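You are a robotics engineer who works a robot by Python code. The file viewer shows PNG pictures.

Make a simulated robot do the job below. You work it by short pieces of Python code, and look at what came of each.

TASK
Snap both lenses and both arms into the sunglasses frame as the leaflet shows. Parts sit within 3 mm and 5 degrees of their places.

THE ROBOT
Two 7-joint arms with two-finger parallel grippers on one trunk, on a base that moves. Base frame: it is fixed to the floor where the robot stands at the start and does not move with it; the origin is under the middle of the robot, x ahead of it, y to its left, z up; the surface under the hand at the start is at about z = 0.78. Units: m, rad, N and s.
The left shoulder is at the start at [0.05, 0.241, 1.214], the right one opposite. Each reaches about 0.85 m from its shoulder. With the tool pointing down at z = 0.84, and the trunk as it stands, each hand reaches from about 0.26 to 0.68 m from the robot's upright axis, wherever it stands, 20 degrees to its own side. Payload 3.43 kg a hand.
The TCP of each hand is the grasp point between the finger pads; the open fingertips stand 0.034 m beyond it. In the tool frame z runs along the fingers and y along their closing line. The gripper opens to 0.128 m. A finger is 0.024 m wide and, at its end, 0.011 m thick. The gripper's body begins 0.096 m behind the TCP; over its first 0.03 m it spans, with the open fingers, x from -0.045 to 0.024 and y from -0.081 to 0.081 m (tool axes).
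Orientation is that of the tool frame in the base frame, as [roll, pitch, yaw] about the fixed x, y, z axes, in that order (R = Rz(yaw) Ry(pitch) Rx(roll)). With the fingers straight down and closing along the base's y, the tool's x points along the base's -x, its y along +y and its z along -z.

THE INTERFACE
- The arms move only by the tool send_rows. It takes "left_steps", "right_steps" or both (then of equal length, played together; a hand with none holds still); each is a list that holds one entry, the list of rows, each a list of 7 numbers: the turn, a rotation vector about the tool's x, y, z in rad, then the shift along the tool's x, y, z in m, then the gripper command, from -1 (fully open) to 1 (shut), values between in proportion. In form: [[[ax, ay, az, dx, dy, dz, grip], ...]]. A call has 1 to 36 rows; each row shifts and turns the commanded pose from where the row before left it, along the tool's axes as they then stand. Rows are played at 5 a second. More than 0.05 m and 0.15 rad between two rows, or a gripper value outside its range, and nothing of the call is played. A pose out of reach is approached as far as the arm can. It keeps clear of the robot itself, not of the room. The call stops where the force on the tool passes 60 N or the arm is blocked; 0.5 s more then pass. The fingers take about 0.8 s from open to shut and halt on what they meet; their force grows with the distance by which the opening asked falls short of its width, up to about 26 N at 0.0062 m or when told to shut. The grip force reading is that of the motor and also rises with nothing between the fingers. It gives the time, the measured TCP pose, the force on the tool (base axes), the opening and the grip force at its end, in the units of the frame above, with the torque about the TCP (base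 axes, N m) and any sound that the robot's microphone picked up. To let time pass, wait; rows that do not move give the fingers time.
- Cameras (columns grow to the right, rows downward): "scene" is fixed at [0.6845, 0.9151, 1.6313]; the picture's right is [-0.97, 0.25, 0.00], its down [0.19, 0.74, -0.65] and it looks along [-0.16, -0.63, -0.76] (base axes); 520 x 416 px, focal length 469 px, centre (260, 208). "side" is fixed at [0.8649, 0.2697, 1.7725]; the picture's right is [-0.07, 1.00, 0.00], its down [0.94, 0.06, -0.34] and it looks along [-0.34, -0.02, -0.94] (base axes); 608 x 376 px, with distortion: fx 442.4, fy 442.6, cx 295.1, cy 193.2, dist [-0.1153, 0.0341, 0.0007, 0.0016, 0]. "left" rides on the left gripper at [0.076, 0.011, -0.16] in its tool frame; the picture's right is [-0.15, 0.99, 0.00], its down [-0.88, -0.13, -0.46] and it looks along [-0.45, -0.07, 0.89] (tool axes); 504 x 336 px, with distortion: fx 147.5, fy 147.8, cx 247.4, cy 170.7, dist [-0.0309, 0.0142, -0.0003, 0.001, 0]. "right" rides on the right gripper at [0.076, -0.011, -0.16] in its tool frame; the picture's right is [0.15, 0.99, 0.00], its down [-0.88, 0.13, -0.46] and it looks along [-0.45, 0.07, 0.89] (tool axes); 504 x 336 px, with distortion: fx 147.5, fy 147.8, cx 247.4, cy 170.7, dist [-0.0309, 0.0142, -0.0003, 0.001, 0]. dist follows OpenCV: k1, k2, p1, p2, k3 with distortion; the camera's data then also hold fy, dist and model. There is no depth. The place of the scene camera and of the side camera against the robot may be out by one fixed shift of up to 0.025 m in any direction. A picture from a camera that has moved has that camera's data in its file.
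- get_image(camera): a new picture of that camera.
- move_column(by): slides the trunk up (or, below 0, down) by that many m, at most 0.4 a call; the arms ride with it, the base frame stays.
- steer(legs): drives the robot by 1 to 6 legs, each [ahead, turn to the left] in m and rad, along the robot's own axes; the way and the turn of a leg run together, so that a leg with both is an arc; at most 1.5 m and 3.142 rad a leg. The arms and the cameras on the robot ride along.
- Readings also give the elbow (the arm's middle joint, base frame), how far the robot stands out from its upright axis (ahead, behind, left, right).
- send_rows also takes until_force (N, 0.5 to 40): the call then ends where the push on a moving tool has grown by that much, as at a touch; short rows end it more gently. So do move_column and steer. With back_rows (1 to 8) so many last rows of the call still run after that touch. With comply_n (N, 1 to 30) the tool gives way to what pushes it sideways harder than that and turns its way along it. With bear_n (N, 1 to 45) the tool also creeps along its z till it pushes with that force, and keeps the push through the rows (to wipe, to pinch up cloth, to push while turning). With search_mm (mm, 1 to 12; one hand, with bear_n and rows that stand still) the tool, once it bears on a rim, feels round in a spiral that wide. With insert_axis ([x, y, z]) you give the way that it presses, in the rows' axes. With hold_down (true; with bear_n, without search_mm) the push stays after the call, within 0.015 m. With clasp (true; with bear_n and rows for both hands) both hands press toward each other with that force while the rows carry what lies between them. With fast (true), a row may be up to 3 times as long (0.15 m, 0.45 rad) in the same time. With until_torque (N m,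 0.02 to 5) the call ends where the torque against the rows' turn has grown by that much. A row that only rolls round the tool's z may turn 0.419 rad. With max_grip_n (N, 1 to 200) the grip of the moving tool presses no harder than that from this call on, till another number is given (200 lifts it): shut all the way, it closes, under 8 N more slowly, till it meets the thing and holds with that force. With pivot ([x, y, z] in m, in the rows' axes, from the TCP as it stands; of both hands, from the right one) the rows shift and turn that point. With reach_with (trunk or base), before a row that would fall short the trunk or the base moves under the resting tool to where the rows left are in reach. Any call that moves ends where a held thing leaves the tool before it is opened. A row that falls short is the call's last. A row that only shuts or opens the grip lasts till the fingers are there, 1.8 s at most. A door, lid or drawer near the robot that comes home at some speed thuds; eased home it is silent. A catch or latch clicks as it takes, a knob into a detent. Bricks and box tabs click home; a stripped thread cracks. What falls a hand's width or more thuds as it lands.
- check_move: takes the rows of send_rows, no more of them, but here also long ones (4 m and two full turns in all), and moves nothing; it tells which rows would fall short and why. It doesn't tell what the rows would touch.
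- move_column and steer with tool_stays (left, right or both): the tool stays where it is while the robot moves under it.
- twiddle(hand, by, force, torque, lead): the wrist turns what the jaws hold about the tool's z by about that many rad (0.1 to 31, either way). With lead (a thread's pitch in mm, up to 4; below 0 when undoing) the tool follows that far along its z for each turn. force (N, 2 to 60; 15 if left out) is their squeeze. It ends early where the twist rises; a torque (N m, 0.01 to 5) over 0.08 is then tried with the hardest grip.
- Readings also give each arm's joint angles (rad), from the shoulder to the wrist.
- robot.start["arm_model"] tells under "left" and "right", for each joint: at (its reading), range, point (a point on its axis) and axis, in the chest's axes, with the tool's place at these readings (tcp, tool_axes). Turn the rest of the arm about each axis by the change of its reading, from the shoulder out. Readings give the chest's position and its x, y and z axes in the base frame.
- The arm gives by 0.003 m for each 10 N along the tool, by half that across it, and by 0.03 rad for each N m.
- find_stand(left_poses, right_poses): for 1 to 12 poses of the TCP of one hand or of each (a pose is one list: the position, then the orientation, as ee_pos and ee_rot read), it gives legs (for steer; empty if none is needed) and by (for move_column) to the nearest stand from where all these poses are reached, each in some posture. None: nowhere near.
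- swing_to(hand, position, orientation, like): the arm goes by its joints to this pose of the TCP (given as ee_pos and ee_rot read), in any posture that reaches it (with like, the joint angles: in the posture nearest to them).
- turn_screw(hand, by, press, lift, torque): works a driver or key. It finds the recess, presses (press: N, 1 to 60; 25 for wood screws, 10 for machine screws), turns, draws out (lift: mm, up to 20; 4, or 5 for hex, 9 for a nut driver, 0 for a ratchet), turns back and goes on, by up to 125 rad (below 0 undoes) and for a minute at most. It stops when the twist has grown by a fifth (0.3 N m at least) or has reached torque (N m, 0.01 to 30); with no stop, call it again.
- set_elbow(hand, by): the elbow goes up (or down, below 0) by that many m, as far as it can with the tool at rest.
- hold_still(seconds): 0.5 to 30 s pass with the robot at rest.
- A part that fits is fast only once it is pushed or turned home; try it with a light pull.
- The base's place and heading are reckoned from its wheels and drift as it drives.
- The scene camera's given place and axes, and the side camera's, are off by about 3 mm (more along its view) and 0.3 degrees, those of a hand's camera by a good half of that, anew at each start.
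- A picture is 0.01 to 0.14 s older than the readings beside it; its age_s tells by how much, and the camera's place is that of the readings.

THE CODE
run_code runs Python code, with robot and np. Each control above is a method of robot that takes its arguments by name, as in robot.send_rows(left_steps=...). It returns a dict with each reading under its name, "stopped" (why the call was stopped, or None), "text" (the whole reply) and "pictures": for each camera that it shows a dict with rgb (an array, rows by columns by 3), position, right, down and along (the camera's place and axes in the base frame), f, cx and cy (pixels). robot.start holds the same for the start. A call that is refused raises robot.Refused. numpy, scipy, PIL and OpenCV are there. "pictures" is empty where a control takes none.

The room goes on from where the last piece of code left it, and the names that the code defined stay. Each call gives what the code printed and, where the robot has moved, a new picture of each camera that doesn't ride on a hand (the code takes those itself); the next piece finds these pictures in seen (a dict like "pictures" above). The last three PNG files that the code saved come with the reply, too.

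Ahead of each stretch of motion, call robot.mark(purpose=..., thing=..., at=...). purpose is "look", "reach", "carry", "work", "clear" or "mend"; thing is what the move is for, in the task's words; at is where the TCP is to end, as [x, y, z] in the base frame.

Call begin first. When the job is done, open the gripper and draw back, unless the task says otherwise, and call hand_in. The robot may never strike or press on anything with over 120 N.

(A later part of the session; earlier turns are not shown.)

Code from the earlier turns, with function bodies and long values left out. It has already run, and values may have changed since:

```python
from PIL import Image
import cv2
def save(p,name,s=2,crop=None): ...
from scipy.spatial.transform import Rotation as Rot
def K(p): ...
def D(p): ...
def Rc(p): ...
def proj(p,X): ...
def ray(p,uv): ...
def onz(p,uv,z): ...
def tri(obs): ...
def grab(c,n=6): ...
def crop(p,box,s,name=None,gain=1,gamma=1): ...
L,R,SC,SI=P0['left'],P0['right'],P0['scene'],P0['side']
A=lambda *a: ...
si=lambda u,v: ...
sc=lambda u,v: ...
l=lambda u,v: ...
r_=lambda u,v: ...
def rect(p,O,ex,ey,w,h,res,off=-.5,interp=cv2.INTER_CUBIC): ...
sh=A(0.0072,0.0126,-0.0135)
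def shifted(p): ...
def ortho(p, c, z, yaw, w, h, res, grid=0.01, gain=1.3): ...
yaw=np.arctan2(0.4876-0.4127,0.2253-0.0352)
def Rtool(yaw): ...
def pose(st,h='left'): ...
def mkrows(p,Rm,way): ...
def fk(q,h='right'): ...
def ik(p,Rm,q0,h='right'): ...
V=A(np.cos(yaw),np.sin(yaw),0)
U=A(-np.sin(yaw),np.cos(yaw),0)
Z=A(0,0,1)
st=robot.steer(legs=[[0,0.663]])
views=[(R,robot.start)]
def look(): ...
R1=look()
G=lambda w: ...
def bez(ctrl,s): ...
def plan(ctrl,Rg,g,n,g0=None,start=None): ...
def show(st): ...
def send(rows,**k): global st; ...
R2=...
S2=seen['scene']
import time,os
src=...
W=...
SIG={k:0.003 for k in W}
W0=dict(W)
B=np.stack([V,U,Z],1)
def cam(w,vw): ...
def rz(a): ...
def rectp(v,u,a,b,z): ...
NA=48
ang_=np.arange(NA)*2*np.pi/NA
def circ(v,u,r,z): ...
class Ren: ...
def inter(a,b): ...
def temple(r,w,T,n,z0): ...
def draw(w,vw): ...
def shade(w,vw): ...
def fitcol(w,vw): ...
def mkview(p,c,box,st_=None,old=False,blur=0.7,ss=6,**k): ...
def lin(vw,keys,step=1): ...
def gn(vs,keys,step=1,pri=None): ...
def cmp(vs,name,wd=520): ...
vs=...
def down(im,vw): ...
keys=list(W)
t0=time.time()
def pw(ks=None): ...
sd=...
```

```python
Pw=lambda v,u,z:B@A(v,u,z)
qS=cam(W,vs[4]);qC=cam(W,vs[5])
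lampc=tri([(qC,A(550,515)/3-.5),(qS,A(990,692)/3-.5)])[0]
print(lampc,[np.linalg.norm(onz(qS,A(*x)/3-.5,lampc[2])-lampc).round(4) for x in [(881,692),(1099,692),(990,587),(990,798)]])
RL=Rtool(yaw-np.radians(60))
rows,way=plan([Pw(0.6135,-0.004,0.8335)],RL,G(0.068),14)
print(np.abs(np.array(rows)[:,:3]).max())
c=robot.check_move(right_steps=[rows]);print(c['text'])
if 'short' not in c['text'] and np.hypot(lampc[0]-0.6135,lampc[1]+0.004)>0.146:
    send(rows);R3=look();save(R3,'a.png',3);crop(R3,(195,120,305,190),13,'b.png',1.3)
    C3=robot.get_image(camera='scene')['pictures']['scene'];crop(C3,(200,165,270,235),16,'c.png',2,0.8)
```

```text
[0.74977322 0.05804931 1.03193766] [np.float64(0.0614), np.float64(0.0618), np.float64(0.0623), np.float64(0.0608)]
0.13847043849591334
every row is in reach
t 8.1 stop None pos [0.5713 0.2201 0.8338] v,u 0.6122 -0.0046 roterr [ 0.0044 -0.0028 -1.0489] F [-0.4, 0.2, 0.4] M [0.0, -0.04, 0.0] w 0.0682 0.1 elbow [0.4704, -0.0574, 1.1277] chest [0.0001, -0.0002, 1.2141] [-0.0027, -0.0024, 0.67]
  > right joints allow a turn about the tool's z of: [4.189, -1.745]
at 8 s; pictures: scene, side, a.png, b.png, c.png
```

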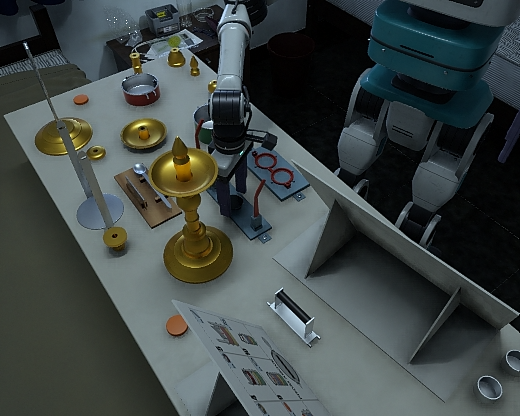

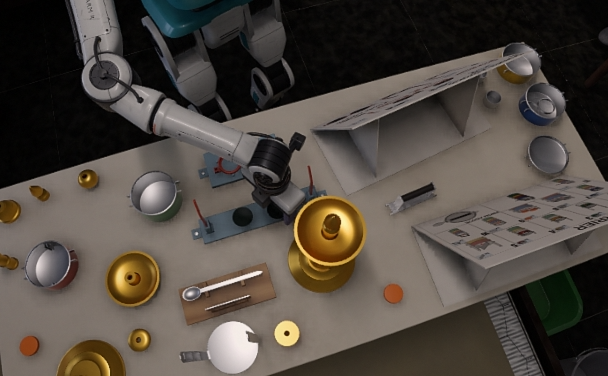

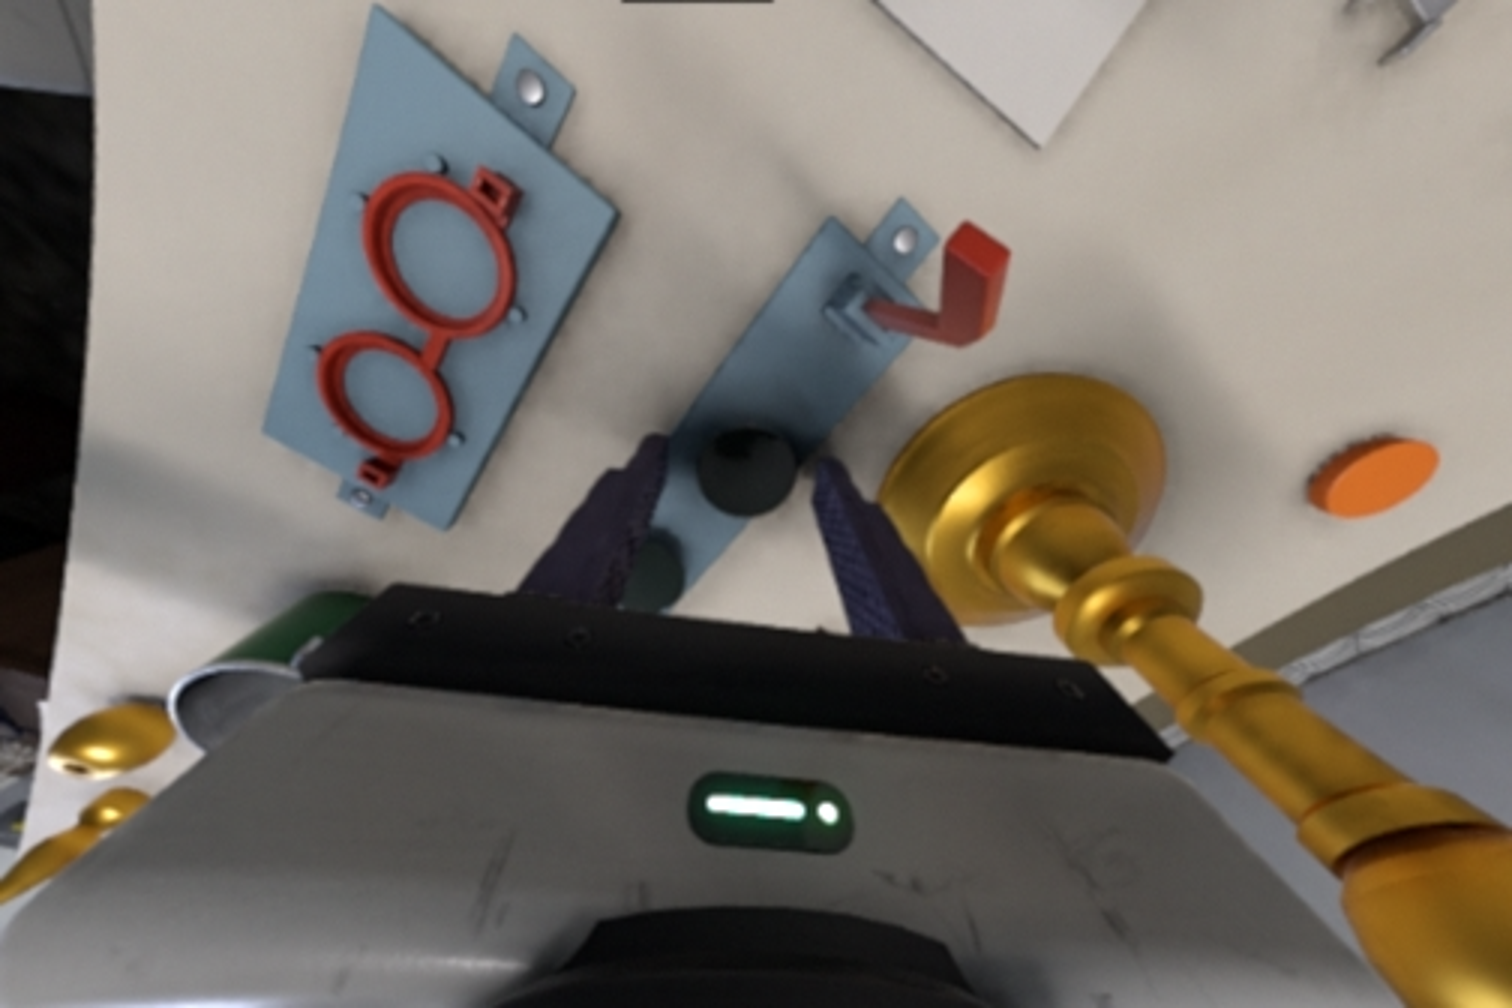

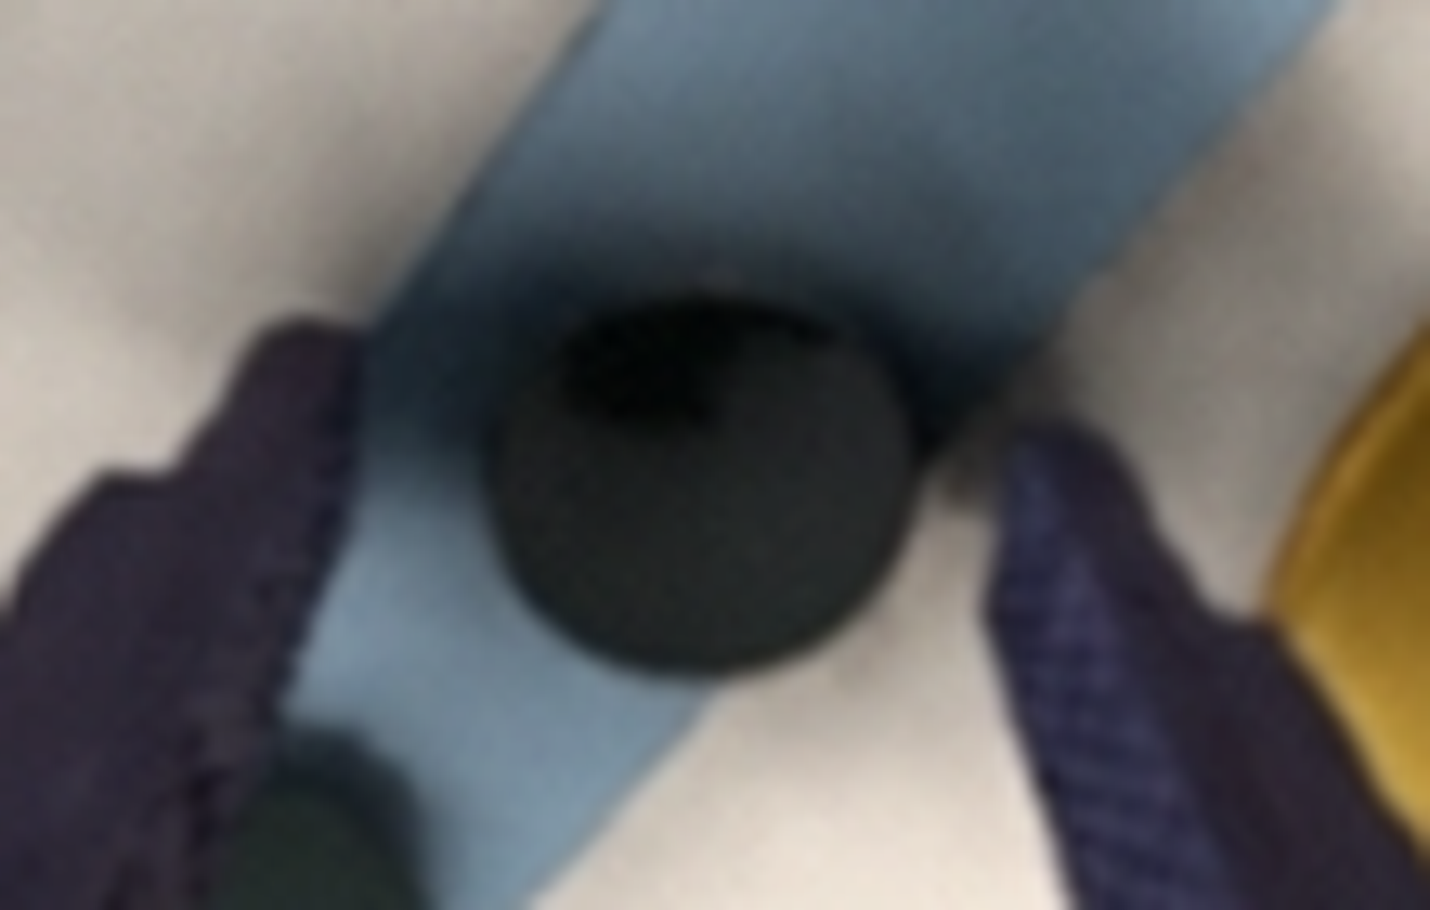

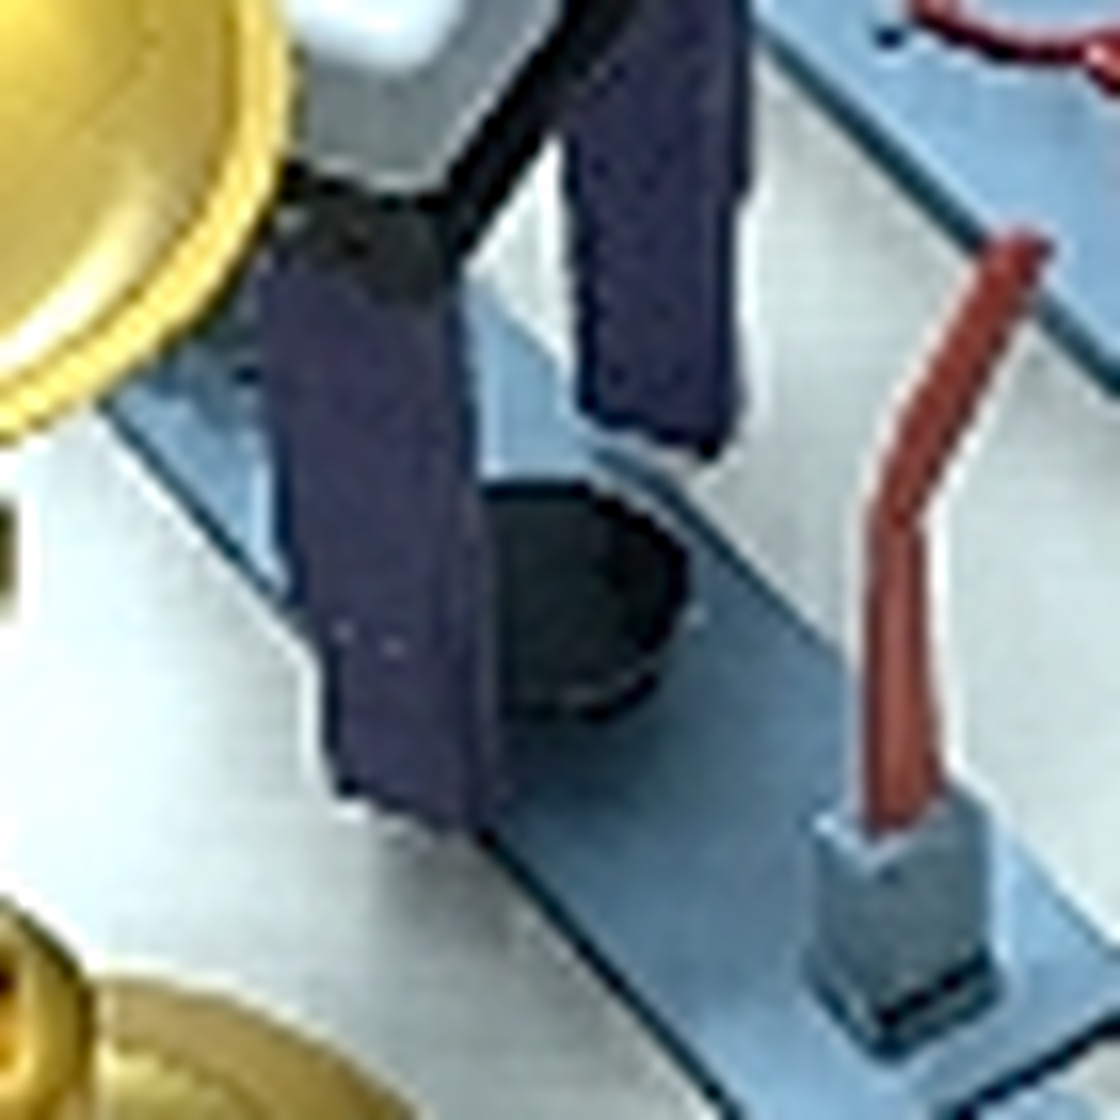

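```python
LUM=np.array([.299,.587,.114],np.float32)
def cbl(x,vw):return cv2.GaussianBlur(x,(0,0),vw.get('cb',0.9))
def shade(w,vw):
    im=draw(w,vw);x=down(np.take(vw['col'],im,axis=0,mode='clip'),vw)
    y=(x@LUM)[...,None]
    return (y+cbl(x-y,vw))*vw['gain']
def fitcol(w,vw):
    im=draw(w,vw);b=vw['box'];I=vw['p']['rgb'][b[1]:b[3],b[0]:b[2]].astype(np.float32);vw['I']=I
    n=len(vw['lab']);cnt=np.bincount(im.ravel(),minlength=n);ids=np.nonzero(cnt)[0]
    Cs=[down((im==i).astype(np.float32),vw) for i in ids];C=np.stack(Cs,-1);Cc=np.stack([cbl(c,vw) for c in Cs],-1)
    edge=cv2.dilate((C.max(-1)<0.95).astype(np.uint8),np.ones((3,3),np.uint8))>0
    m=edge&vw['mask'];g=np.ones(I.shape[:2]+(1,),np.float32);wt=m.astype(np.float32)
    names={i:k for k,i in vw['lab'].items()}
    def pri(k):
        if k.startswith(('ring','so','br','e1','e-1','arm','hole')) and not k.endswith('F'):return (100,40,35)
        if k.startswith('lens'):return (35,40,40)
        if k.startswith('fing'):return (40,35,55)
        return (55,70,85)
    c0=np.array([pri(names[i]) for i in ids],float);Y=(I@LUM)[...,None];y0=(c0@LUM)[:,None]
    for it in range(4):
        ww=wt[m][:,None];E=np.eye(len(ids))
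        X=(C*g)[m];cy=np.clip(np.linalg.solve(X.T@(X*ww)+0.1*E,X.T@(Y[m]*ww)+0.1*y0),0,255)
        X=(Cc*g)[m];cc=np.linalg.solve(X.T@(X*ww)+0.3*E,X.T@((I-Y)[m]*ww)+0.3*(c0-y0))
        M=(C@cy.astype(np.float32)+Cc@cc.astype(np.float32))
        gs=vw.get('gs',3)
        g=((cv2.GaussianBlur((M*I).sum(-1)*wt,(0,0),gs)+1)/(cv2.GaussianBlur((M*M).sum(-1)*wt,(0,0),gs)+1))[...,None]
        e=np.sqrt(((M*g-I)**2).mean(-1));sg=np.median(e[m])*1.3;wt=(m/(1+(e/(3*sg))**2)).astype(np.float32)
    full=np.array([pri(names[i]) for i in range(n)],np.float32);full[ids]=cy+cc
    vw.update(col=full,gain=g,wt=wt,m=m,sg=sg,M=M*g)
def addp(**k):
    for a,(v,s) in k.items():W[a]=W0[a]=v;SIG[a]=s
addp(gz=(0.034,0.001),gw=(0.012,0.001),gt=(0.011,0.001),gs=(0.005,0.003),gT=(0.015,0.002),gi=(0.,0.001),gc=(0.002,0.001))
def toolT(s):
    P_,Rm=pose(s,'right');M=B.T@Rm@np.diag([-1.,1,-1]);o=B.T@P_
    return lambda X:X@M.T+o     # upright hand axes: x ahead, y left, z up
def finger(r,w,vw,sg):
    T=toolT(vw['st']);g=vw['st']['right_gripper_width']/2+w['gi'];c=w['gc'];a=w['gw']
    def sec(t,z):
        X=np.array([[-a,g,z],[a,g,z],[a,g+t-c,z],[a-c,g+t,z],[c-a,g+t,z],[-a,g+t-c,z]]);return T(X*[sg,sg,1])
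    n='fing%d'%sg
    r.prism(sec(w['gt']-c,-w['gz']),sec(w['gt'],c-w['gz']),n,top=False);r.prism(sec(w['gt'],c-w['gz']),sec(w['gt'],-w['gs']),n,top=False);r.prism(sec(w['gT'],-w['gs']),sec(w['gT'],0.085),n,k=3)
def fingers(r,w,vw):
    for sg in (1,-1):finger(r,w,vw,sg)
st2=views[2][1];st3=views[3][1]
v3=mkview(R3,'R',(80,0,320,192),st3,ss=4,blur=0.7);v3['mask'][:,226:]=False
def tipview(p,c,s,rad=0.03,zz=-0.02,**k):
    vw=dict(p=p,c=c,old=c in 'CS',st=s,ss=6,extra=fingers,**k);q=cam(W,vw);T=toolT(s);g=s['right_gripper_width']/2+0.016
    X=proj(q,T(np.array([[x,y,z] for x in(-rad,rad) for y in(-g,g) for z in(-0.04,zz)])))
    box=np.r_[np.floor(X.min(0))-3,np.ceil(X.max(0))+4].astype(int);vw['box']=box
    m=np.zeros(p['rgb'].shape[:2],np.uint8);cv2.fillConvexPoly(m,cv2.convexHull(np.round(X).astype(np.int32)),1)
    I=p['rgb'].astype(int);gold=(I[...,1]>I[...,2]*1.3+8)&(I[...,0]>I[...,2]*1.3+8);m[cv2.dilate(gold.astype(np.uint8),np.ones((5,5),np.uint8))>0]=0
    vw['mask']=m[box[1]:box[3],box[0]:box[2]]>0
    vw.update(dict(C=dict(blur=0.15,sharp=0.6),S=dict(blur=0.45,sharp=0.3),R=dict(blur=0.7))[c]);return vw
tv=[tipview(S2,'C',st2,0.02),tipview(C3,'C',st3,0.02),tipview(R2,'R',st2,0.02)]
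vs=vs[:6]+[v3]+tv
W['pr']=0.016;W['at']=0.002;W['aw0']=0.0055;W['aw1']=W['aw2']=0.0035;W['lh']=0.0015
keys=[k for k in W if k not in('pr',)]
t0=time.time()
for it in range(6):sd=gn(vs,keys,2 if it<1 else 1)
print(time.time()-t0);pw();cmp([v3],'a.png');cmp(tv,'b.png')
```

```text
res [4.58, 4.06, 3.87, 3.92, 3.95, 7.3, 7.35, 3.96, 4.46, 3.78]
res [4.54, 4.05, 3.84, 3.91, 3.84, 7.42, 6.83, 3.93, 4.12, 3.77]
res [4.55, 4.04, 3.79, 3.98, 3.85, 7.41, 6.49, 3.92, 4.23, 3.79]
res [4.5, 4.06, 3.74, 4.03, 3.85, 7.43, 6.12, 4.05, 4.06, 3.79]
res [4.62, 4.1, 3.76, 4.02, 3.86, 7.31, 5.66, 4.0, 4.02, 3.82]
res [4.6, 4.07, 3.84, 4.03, 3.84, 7.19, 5.32, 4.0, 4.29, 3.6]
111.71917366981506
zt 781.0(0.0), jv 467.8(0.0), ju -43.1(0.0), jy 4.1(0.3), ja 44.9(0.0), jb 90.2(0.0), jh 9.9(0.0), tabl 21.9(0.1), tabw 12.0(0.0), tabh 1.4(0.1), fv 467.4(0.0), fu -43.4(0.0), fy 4.8(0.3), fs 33.8(0.0), ro 28.0(0.0), ri 24.3(0.0), rl 20.7(0.0), fh 6.1(0.0), lh 0.9(0.1), bv 9.8(0.1), bw 3.4(0.1), bh 5.7(0.2), su 68.7(0.0), sv 9.9(0.0), sa 5.6(0.0), sb 4.7(0.0), sh 12.7(0.1), ha 3.2(0.1), hb 2.2(0.1), tv 608.1(0.0), tu -42.6(0.0), ty 5.3(0.2), ta 29.8(0.0), tb 140.2(0.0), th 5.6(0.1), l0v 615.1(0.0), l0u -3.4(0.0), l1v 608.3(0.1), l1u -82.6(0.1), lr 22.8(0.0), lz 20.3(0.1), lt 3.4(0.1), pr 16.0(0.0), h0v 607.6(0.1), h0u 78.1(0.1), h1v 609.2(0.1), h1u -163.3(0.1), hoa 10.1(0.1), hob 6.0(0.1), hoh 45.5(0.1), hba 10.6(0.1), hbb 9.8(0.1), hbh 9.0(0.1), a0v 606.2(0.1), a0u 77.7(0.1), a0p 7.7(1.0), a0r -5.1(0.9), a0y 30.7(2.1), a1v 608.1(0.1), a1u -163.7(0.1), a1p 3.6(1.0), a1r -4.8(1.3), a1y 11.5(2.4), at 1.2(0.0), aw0 6.1(0.1), aw1 3.8(0.0), aw2 4.2(0.0), akz 110.0(0.1), atz 147.8(0.1), atv -21.6(0.1), R0 0.4(0.0), R1 -0.5(0.0), R2 0.0(0.0), R3 -0.6(0.1), R4 -2.3(0.1), R5 2.9(0.1), L0 2.3(0.2), L1 0.2(0.1),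 L2 -3.4(0.2), L3 1.0(0.3), L4 -1.8(0.4), L5 3.6(0.4), C0 0.1(0.1), C1 -0.3(0.1), C2 -0.2(0.1), C3 1.0(0.1), C4 -0.8(0.1), C5 -0.3(0.1), S0 -0.1(0.2), S1 5.0(0.2), S2 1.1(0.1), S3 2.0(0.1), S4 -0.6(0.2), S5 -0.5(0.1), sh0 6.7(0.1), sh1 13.6(0.1), sh2 -13.0(0.1), o0 0.2(0.1), o1 -1.4(0.1), o2 3.2(0.1), ppx -140.2(28.2), ppy -482.0(26.3), gz 35.0(0.2), gw 11.3(0.1), gt 12.4(0.2), gs 3.2(0.5), gT 13.4(0.3), gi 0.2(0.1), gc 2.9(0.2)
at 8 s; pictures: a.png, b.png
```

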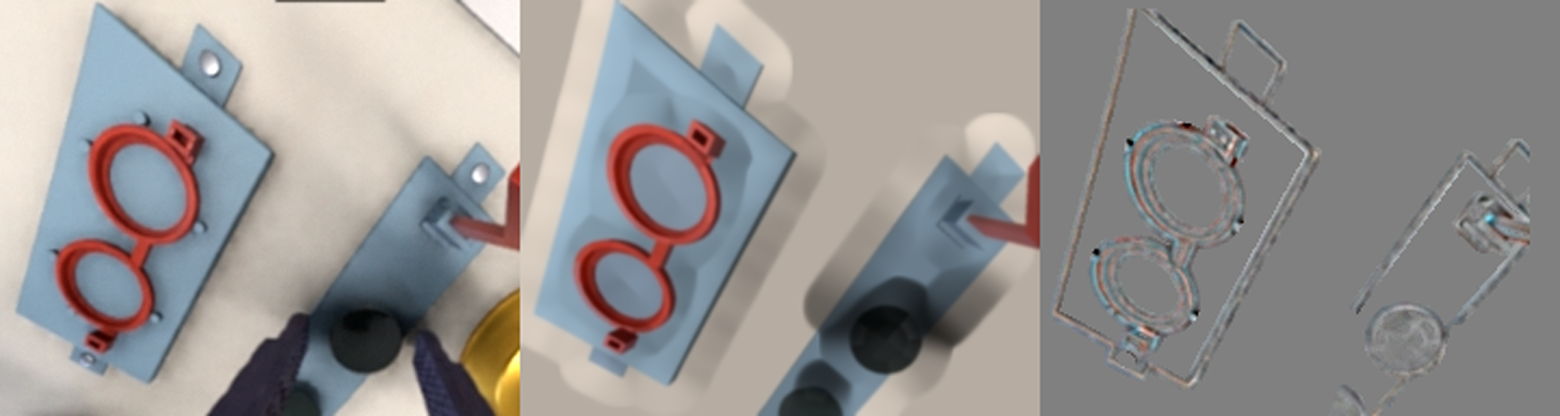

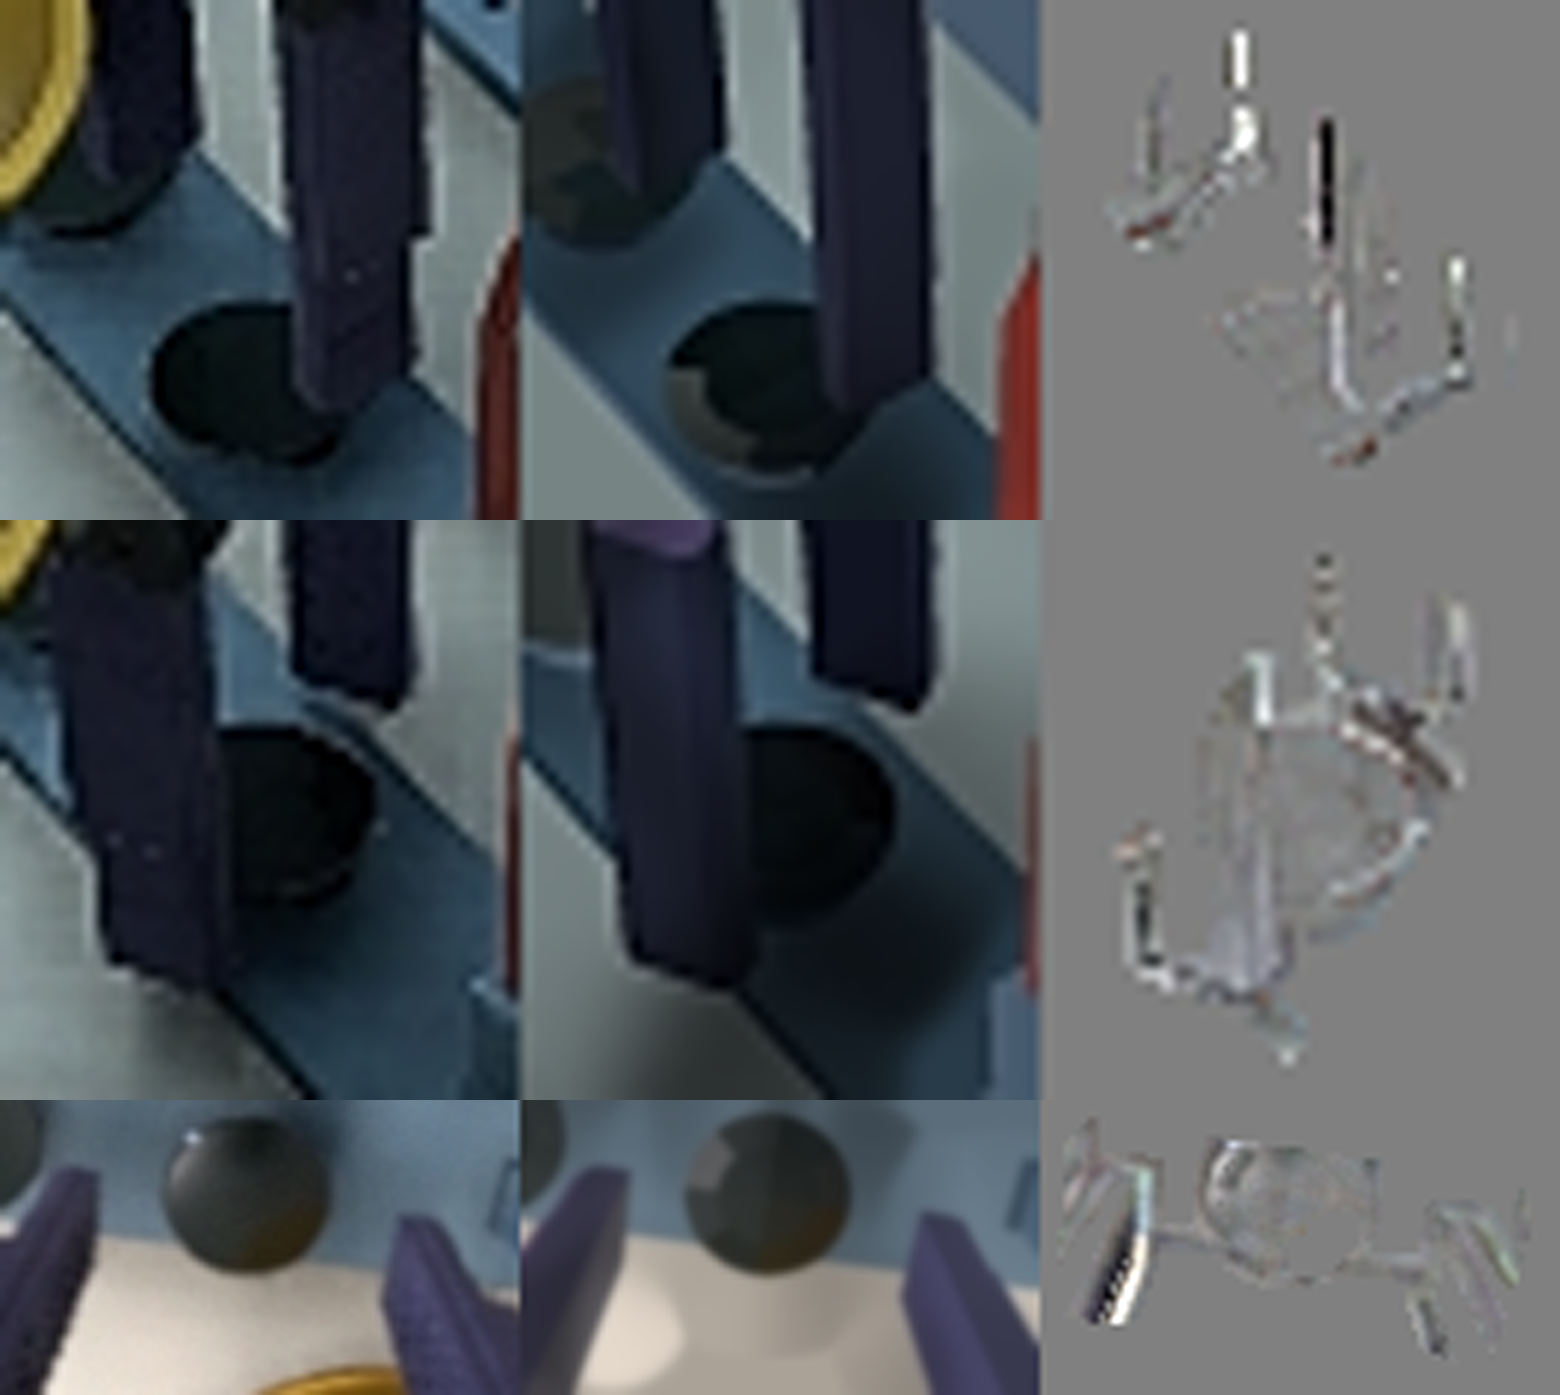

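```python
def gnx(vs,keys,n,over=1.7,pri=None):
    for it in range(n):
        old=dict(W);sd=gn(vs,keys,pri=pri)
        if it<n-1:
            for k in keys:W[k]=old[k]+over*(W[k]-old[k])
    return sd
sd=gnx(vs,keys,7);pw();print(B.T@pose(st,'right')[0])
cmp([vs[5],vs[4]],'a.png')
```

```text
res [4.64, 4.03, 3.82, 4.01, 3.83, 7.19, 5.12, 3.98, 4.13, 3.67]
res [4.67, 4.0, 3.84, 4.04, 3.84, 7.26, 4.79, 4.2, 4.19, 3.72]
res [4.74, 4.05, 3.84, 3.99, 3.78, 7.12, 4.63, 3.69, 4.06, 3.62]
res [4.69, 3.98, 3.9, 3.98, 3.82, 7.25, 4.64, 3.67, 4.11, 3.81]
res [4.66, 3.96, 3.89, 3.95, 3.82, 7.39, 4.67, 3.38, 4.01, 3.78]
res [4.62, 3.98, 3.86, 3.98, 3.81, 7.24, 4.61, 3.71, 4.07, 3.58]
res [4.62, 3.98, 3.84, 3.92, 3.86, 7.22, 4.62, 3.51, 4.32, 3.58]
zt 781.2(0.0), jv 468.3(0.0), ju -42.8(0.0), jy 4.5(0.2), ja 44.9(0.0), jb 90.2(0.0), jh 10.0(0.0), tabl 21.9(0.1), tabw 11.9(0.0), tabh 1.7(0.1), fv 467.9(0.0), fu -43.3(0.0), fy 5.0(0.3), fs 33.8(0.0), ro 27.9(0.0), ri 24.3(0.0), rl 20.7(0.0), fh 6.0(0.0), lh 0.9(0.1), bv 9.8(0.1), bw 3.3(0.1), bh 5.5(0.1), su 68.5(0.0), sv 9.9(0.0), sa 5.5(0.0), sb 4.8(0.0), sh 13.0(0.1), ha 3.2(0.1), hb 2.2(0.0), tv 608.6(0.0), tu -42.3(0.0), ty 6.2(0.2), ta 29.7(0.0), tb 140.1(0.0), th 5.8(0.1), l0v 615.5(0.0), l0u -3.2(0.0), l1v 608.7(0.1), l1u -82.3(0.1), lr 22.7(0.0), lz 20.2(0.1), lt 4.5(0.1), pr 16.0(0.0), h0v 607.9(0.1), h0u 78.2(0.1), h1v 609.7(0.1), h1u -163.0(0.1), hoa 10.0(0.1), hob 6.2(0.1), hoh 45.6(0.1), hba 10.4(0.1), hbb 9.8(0.1), hbh 9.6(0.1), a0v 607.0(0.1), a0u 77.8(0.1), a0p -0.1(1.0), a0r -7.0(0.9), a0y 37.4(2.3), a1v 608.4(0.1), a1u -163.1(0.1), a1p 5.9(1.2), a1r 1.7(1.4), a1y -1.0(4.2), at 1.0(0.0), aw0 6.2(0.0), aw1 4.0(0.0), aw2 4.3(0.0), akz 110.1(0.1), atz 147.8(0.1), atv -21.2(0.1), R0 0.6(0.0), R1 -0.4(0.0), R2 -0.0(0.0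), R3 -1.2(0.1), R4 -3.7(0.1), R5 2.4(0.1), L0 1.9(0.2), L1 -0.6(0.1), L2 -4.0(0.2), L3 -0.6(0.3), L4 -1.2(0.3), L5 2.3(0.4), C0 1.1(0.1), C1 -0.9(0.1), C2 -0.6(0.1), C3 0.2(0.1), C4 -2.4(0.1), C5 1.4(0.1), S0 0.5(0.2), S1 5.9(0.1), S2 1.4(0.1), S3 2.9(0.1), S4 -0.6(0.2), S5 -1.9(0.1), sh0 6.8(0.1), sh1 12.8(0.1), sh2 -13.2(0.1), o0 -0.0(0.1), o1 -1.5(0.1), o2 3.6(0.1), ppx -324.7(26.1), ppy -596.9(23.1), gz 35.4(0.2), gw 11.5(0.1), gt 11.1(0.2), gs 2.1(0.6), gT 11.5(0.3), gi 1.5(0.0), gc 3.3(0.3)
[ 0.61221411 -0.00464636  0.8338    ]
at 8 s; pictures: a.png
```

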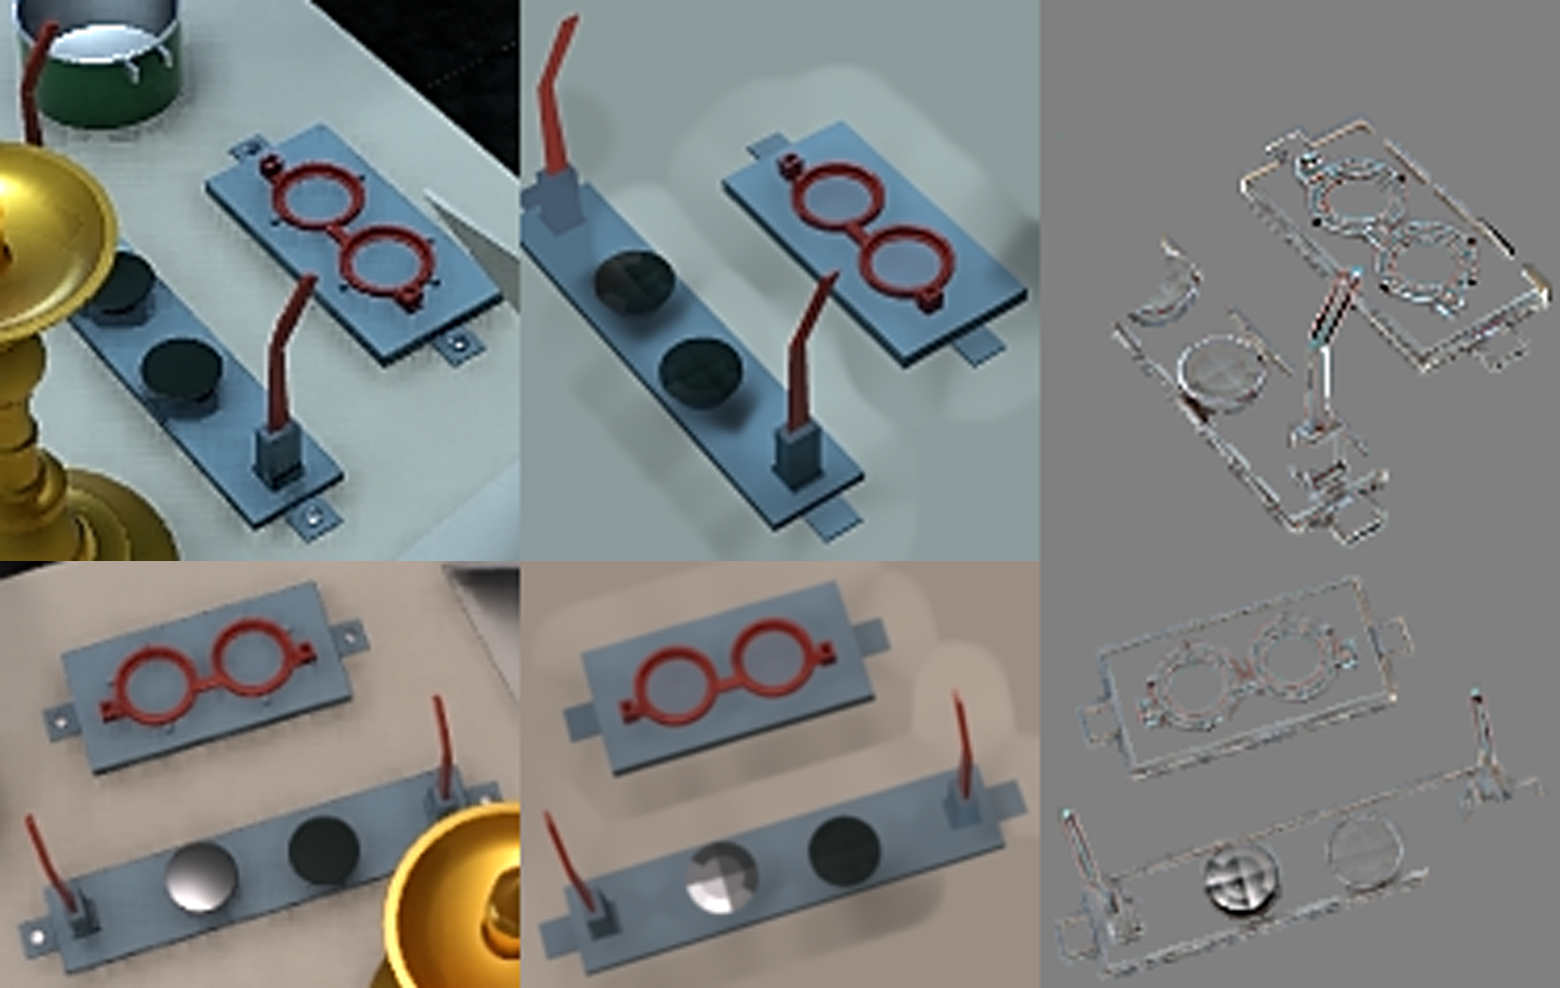

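```python
robot.mark(purpose='reach',thing='left lens',at=list(map(float,Pw(0.6153,-0.0033,0.833))))
rows,way=plan([Pw(0.6153,-0.0033,0.833)],RL,G(0.054),3,g0=G(0.068))
rows+= [[0,0,0,0,0,0,1.0]]*2
send(rows,max_grip_n=10);R4=look();crop(R4,(195,120,305,190),13,'b.png',1.5,0.8)
C4=robot.get_image(camera='scene')['pictures']['scene'];crop(C4,(200,165,270,235),14,'c.png',2,0.8)
```

```text
t 10.1 stop None pos [0.5738 0.2237 0.8317] v,u 0.6159 -0.0022 roterr [-0.004  -0.0015 -1.0449] F [0.3, 0.1, -0.2] M [-0.02, -0.01, -0.02] w 0.0444 9.0 elbow [0.4695, -0.0512, 1.1271] chest [0.0001, -0.0002, 1.2141] [-0.0027, -0.0024, 0.67]
  > right joints allow a turn about the tool's z of: [4.189, -1.745]
at 10 s; pictures: scene, side, b.png, c.png
```

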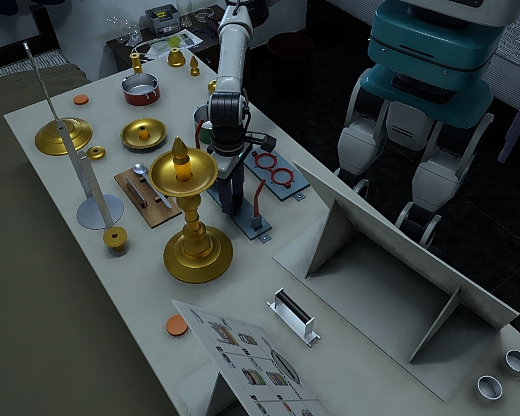

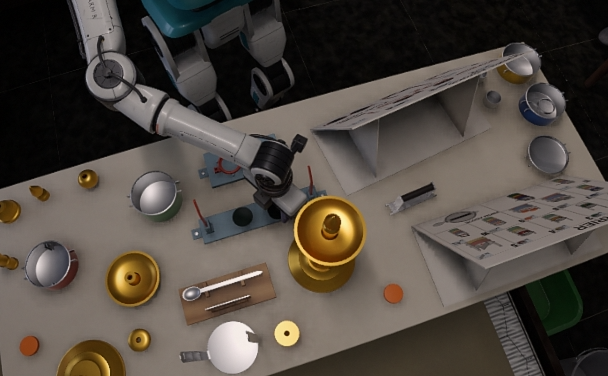

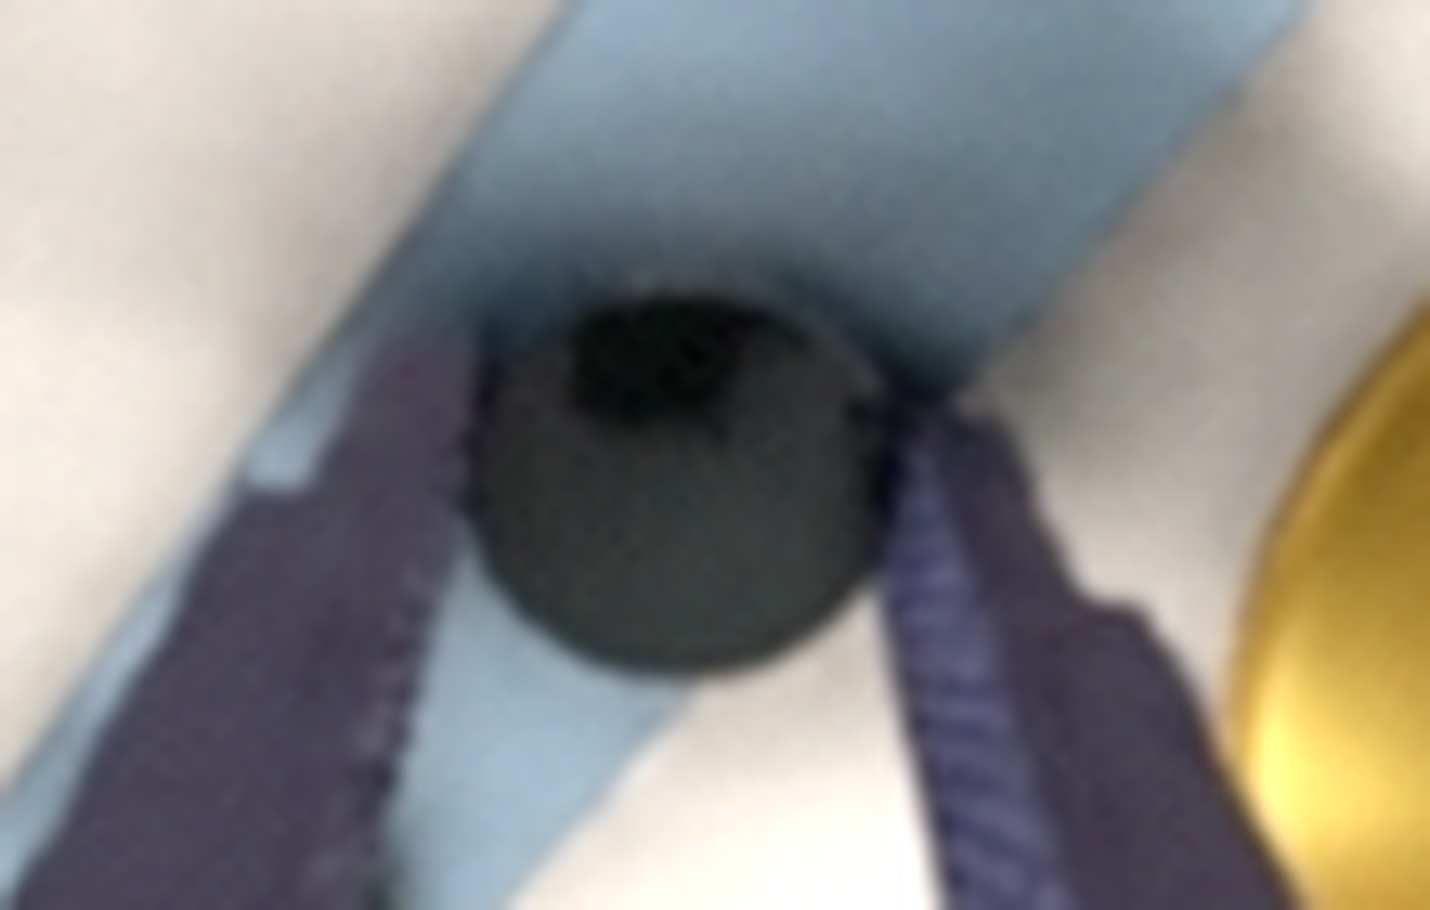

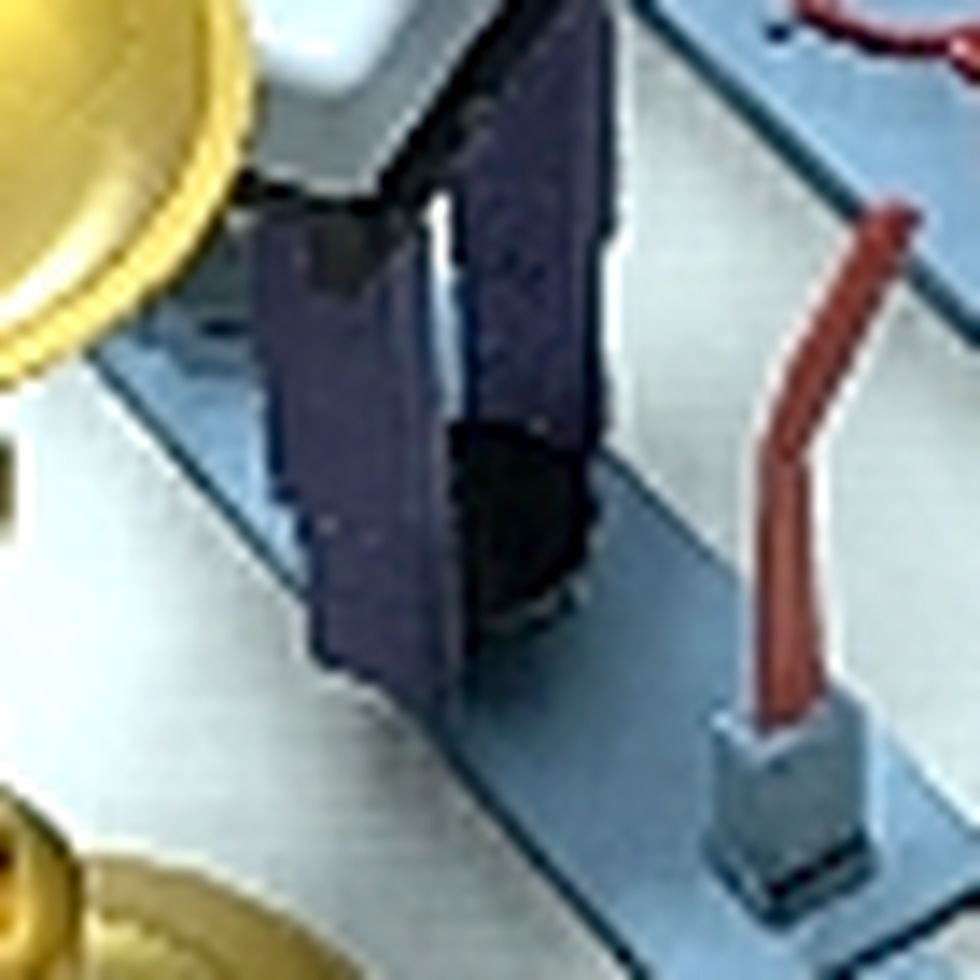

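```python
st4=st
robot.mark(purpose='carry',thing='left lens',at=list(map(float,Pw(0.4679,-0.009,0.831))))
rows,way=plan([Pw(0.6155,-0.003,0.875),Pw(0.475,-0.009,0.875),Pw(0.4679,-0.009,0.839)],RL,1.0,11)
send(rows);st5=st;R5=look();save(R5,'a.png',3);crop(R5,(195,115,305,195),13,'b.png',1.3,0.8)
C5=robot.get_image(camera='scene')['pictures']['scene'];crop(C5,(240,135,310,205),14,'c.png',2,0.8)
```

```text
t 12.6 stop None pos [0.44   0.1638 0.8383] v,u 0.4694 -0.0089 roterr [ 8.0000e-04  9.0000e-04 -1.0499e+00] F [-0.8, 0.2, -0.7] M [-0.04, -0.03, 0.0] w 0.0444 9.0 elbow [0.4852, -0.1348, 1.1165] chest [0.0001, -0.0002, 1.2141] [-0.0027, -0.0024, 0.67]
  > right joints allow a turn about the tool's z of: [4.014, -2.269]
at 13 s; pictures: scene, side, a.png, b.png, c.png
```

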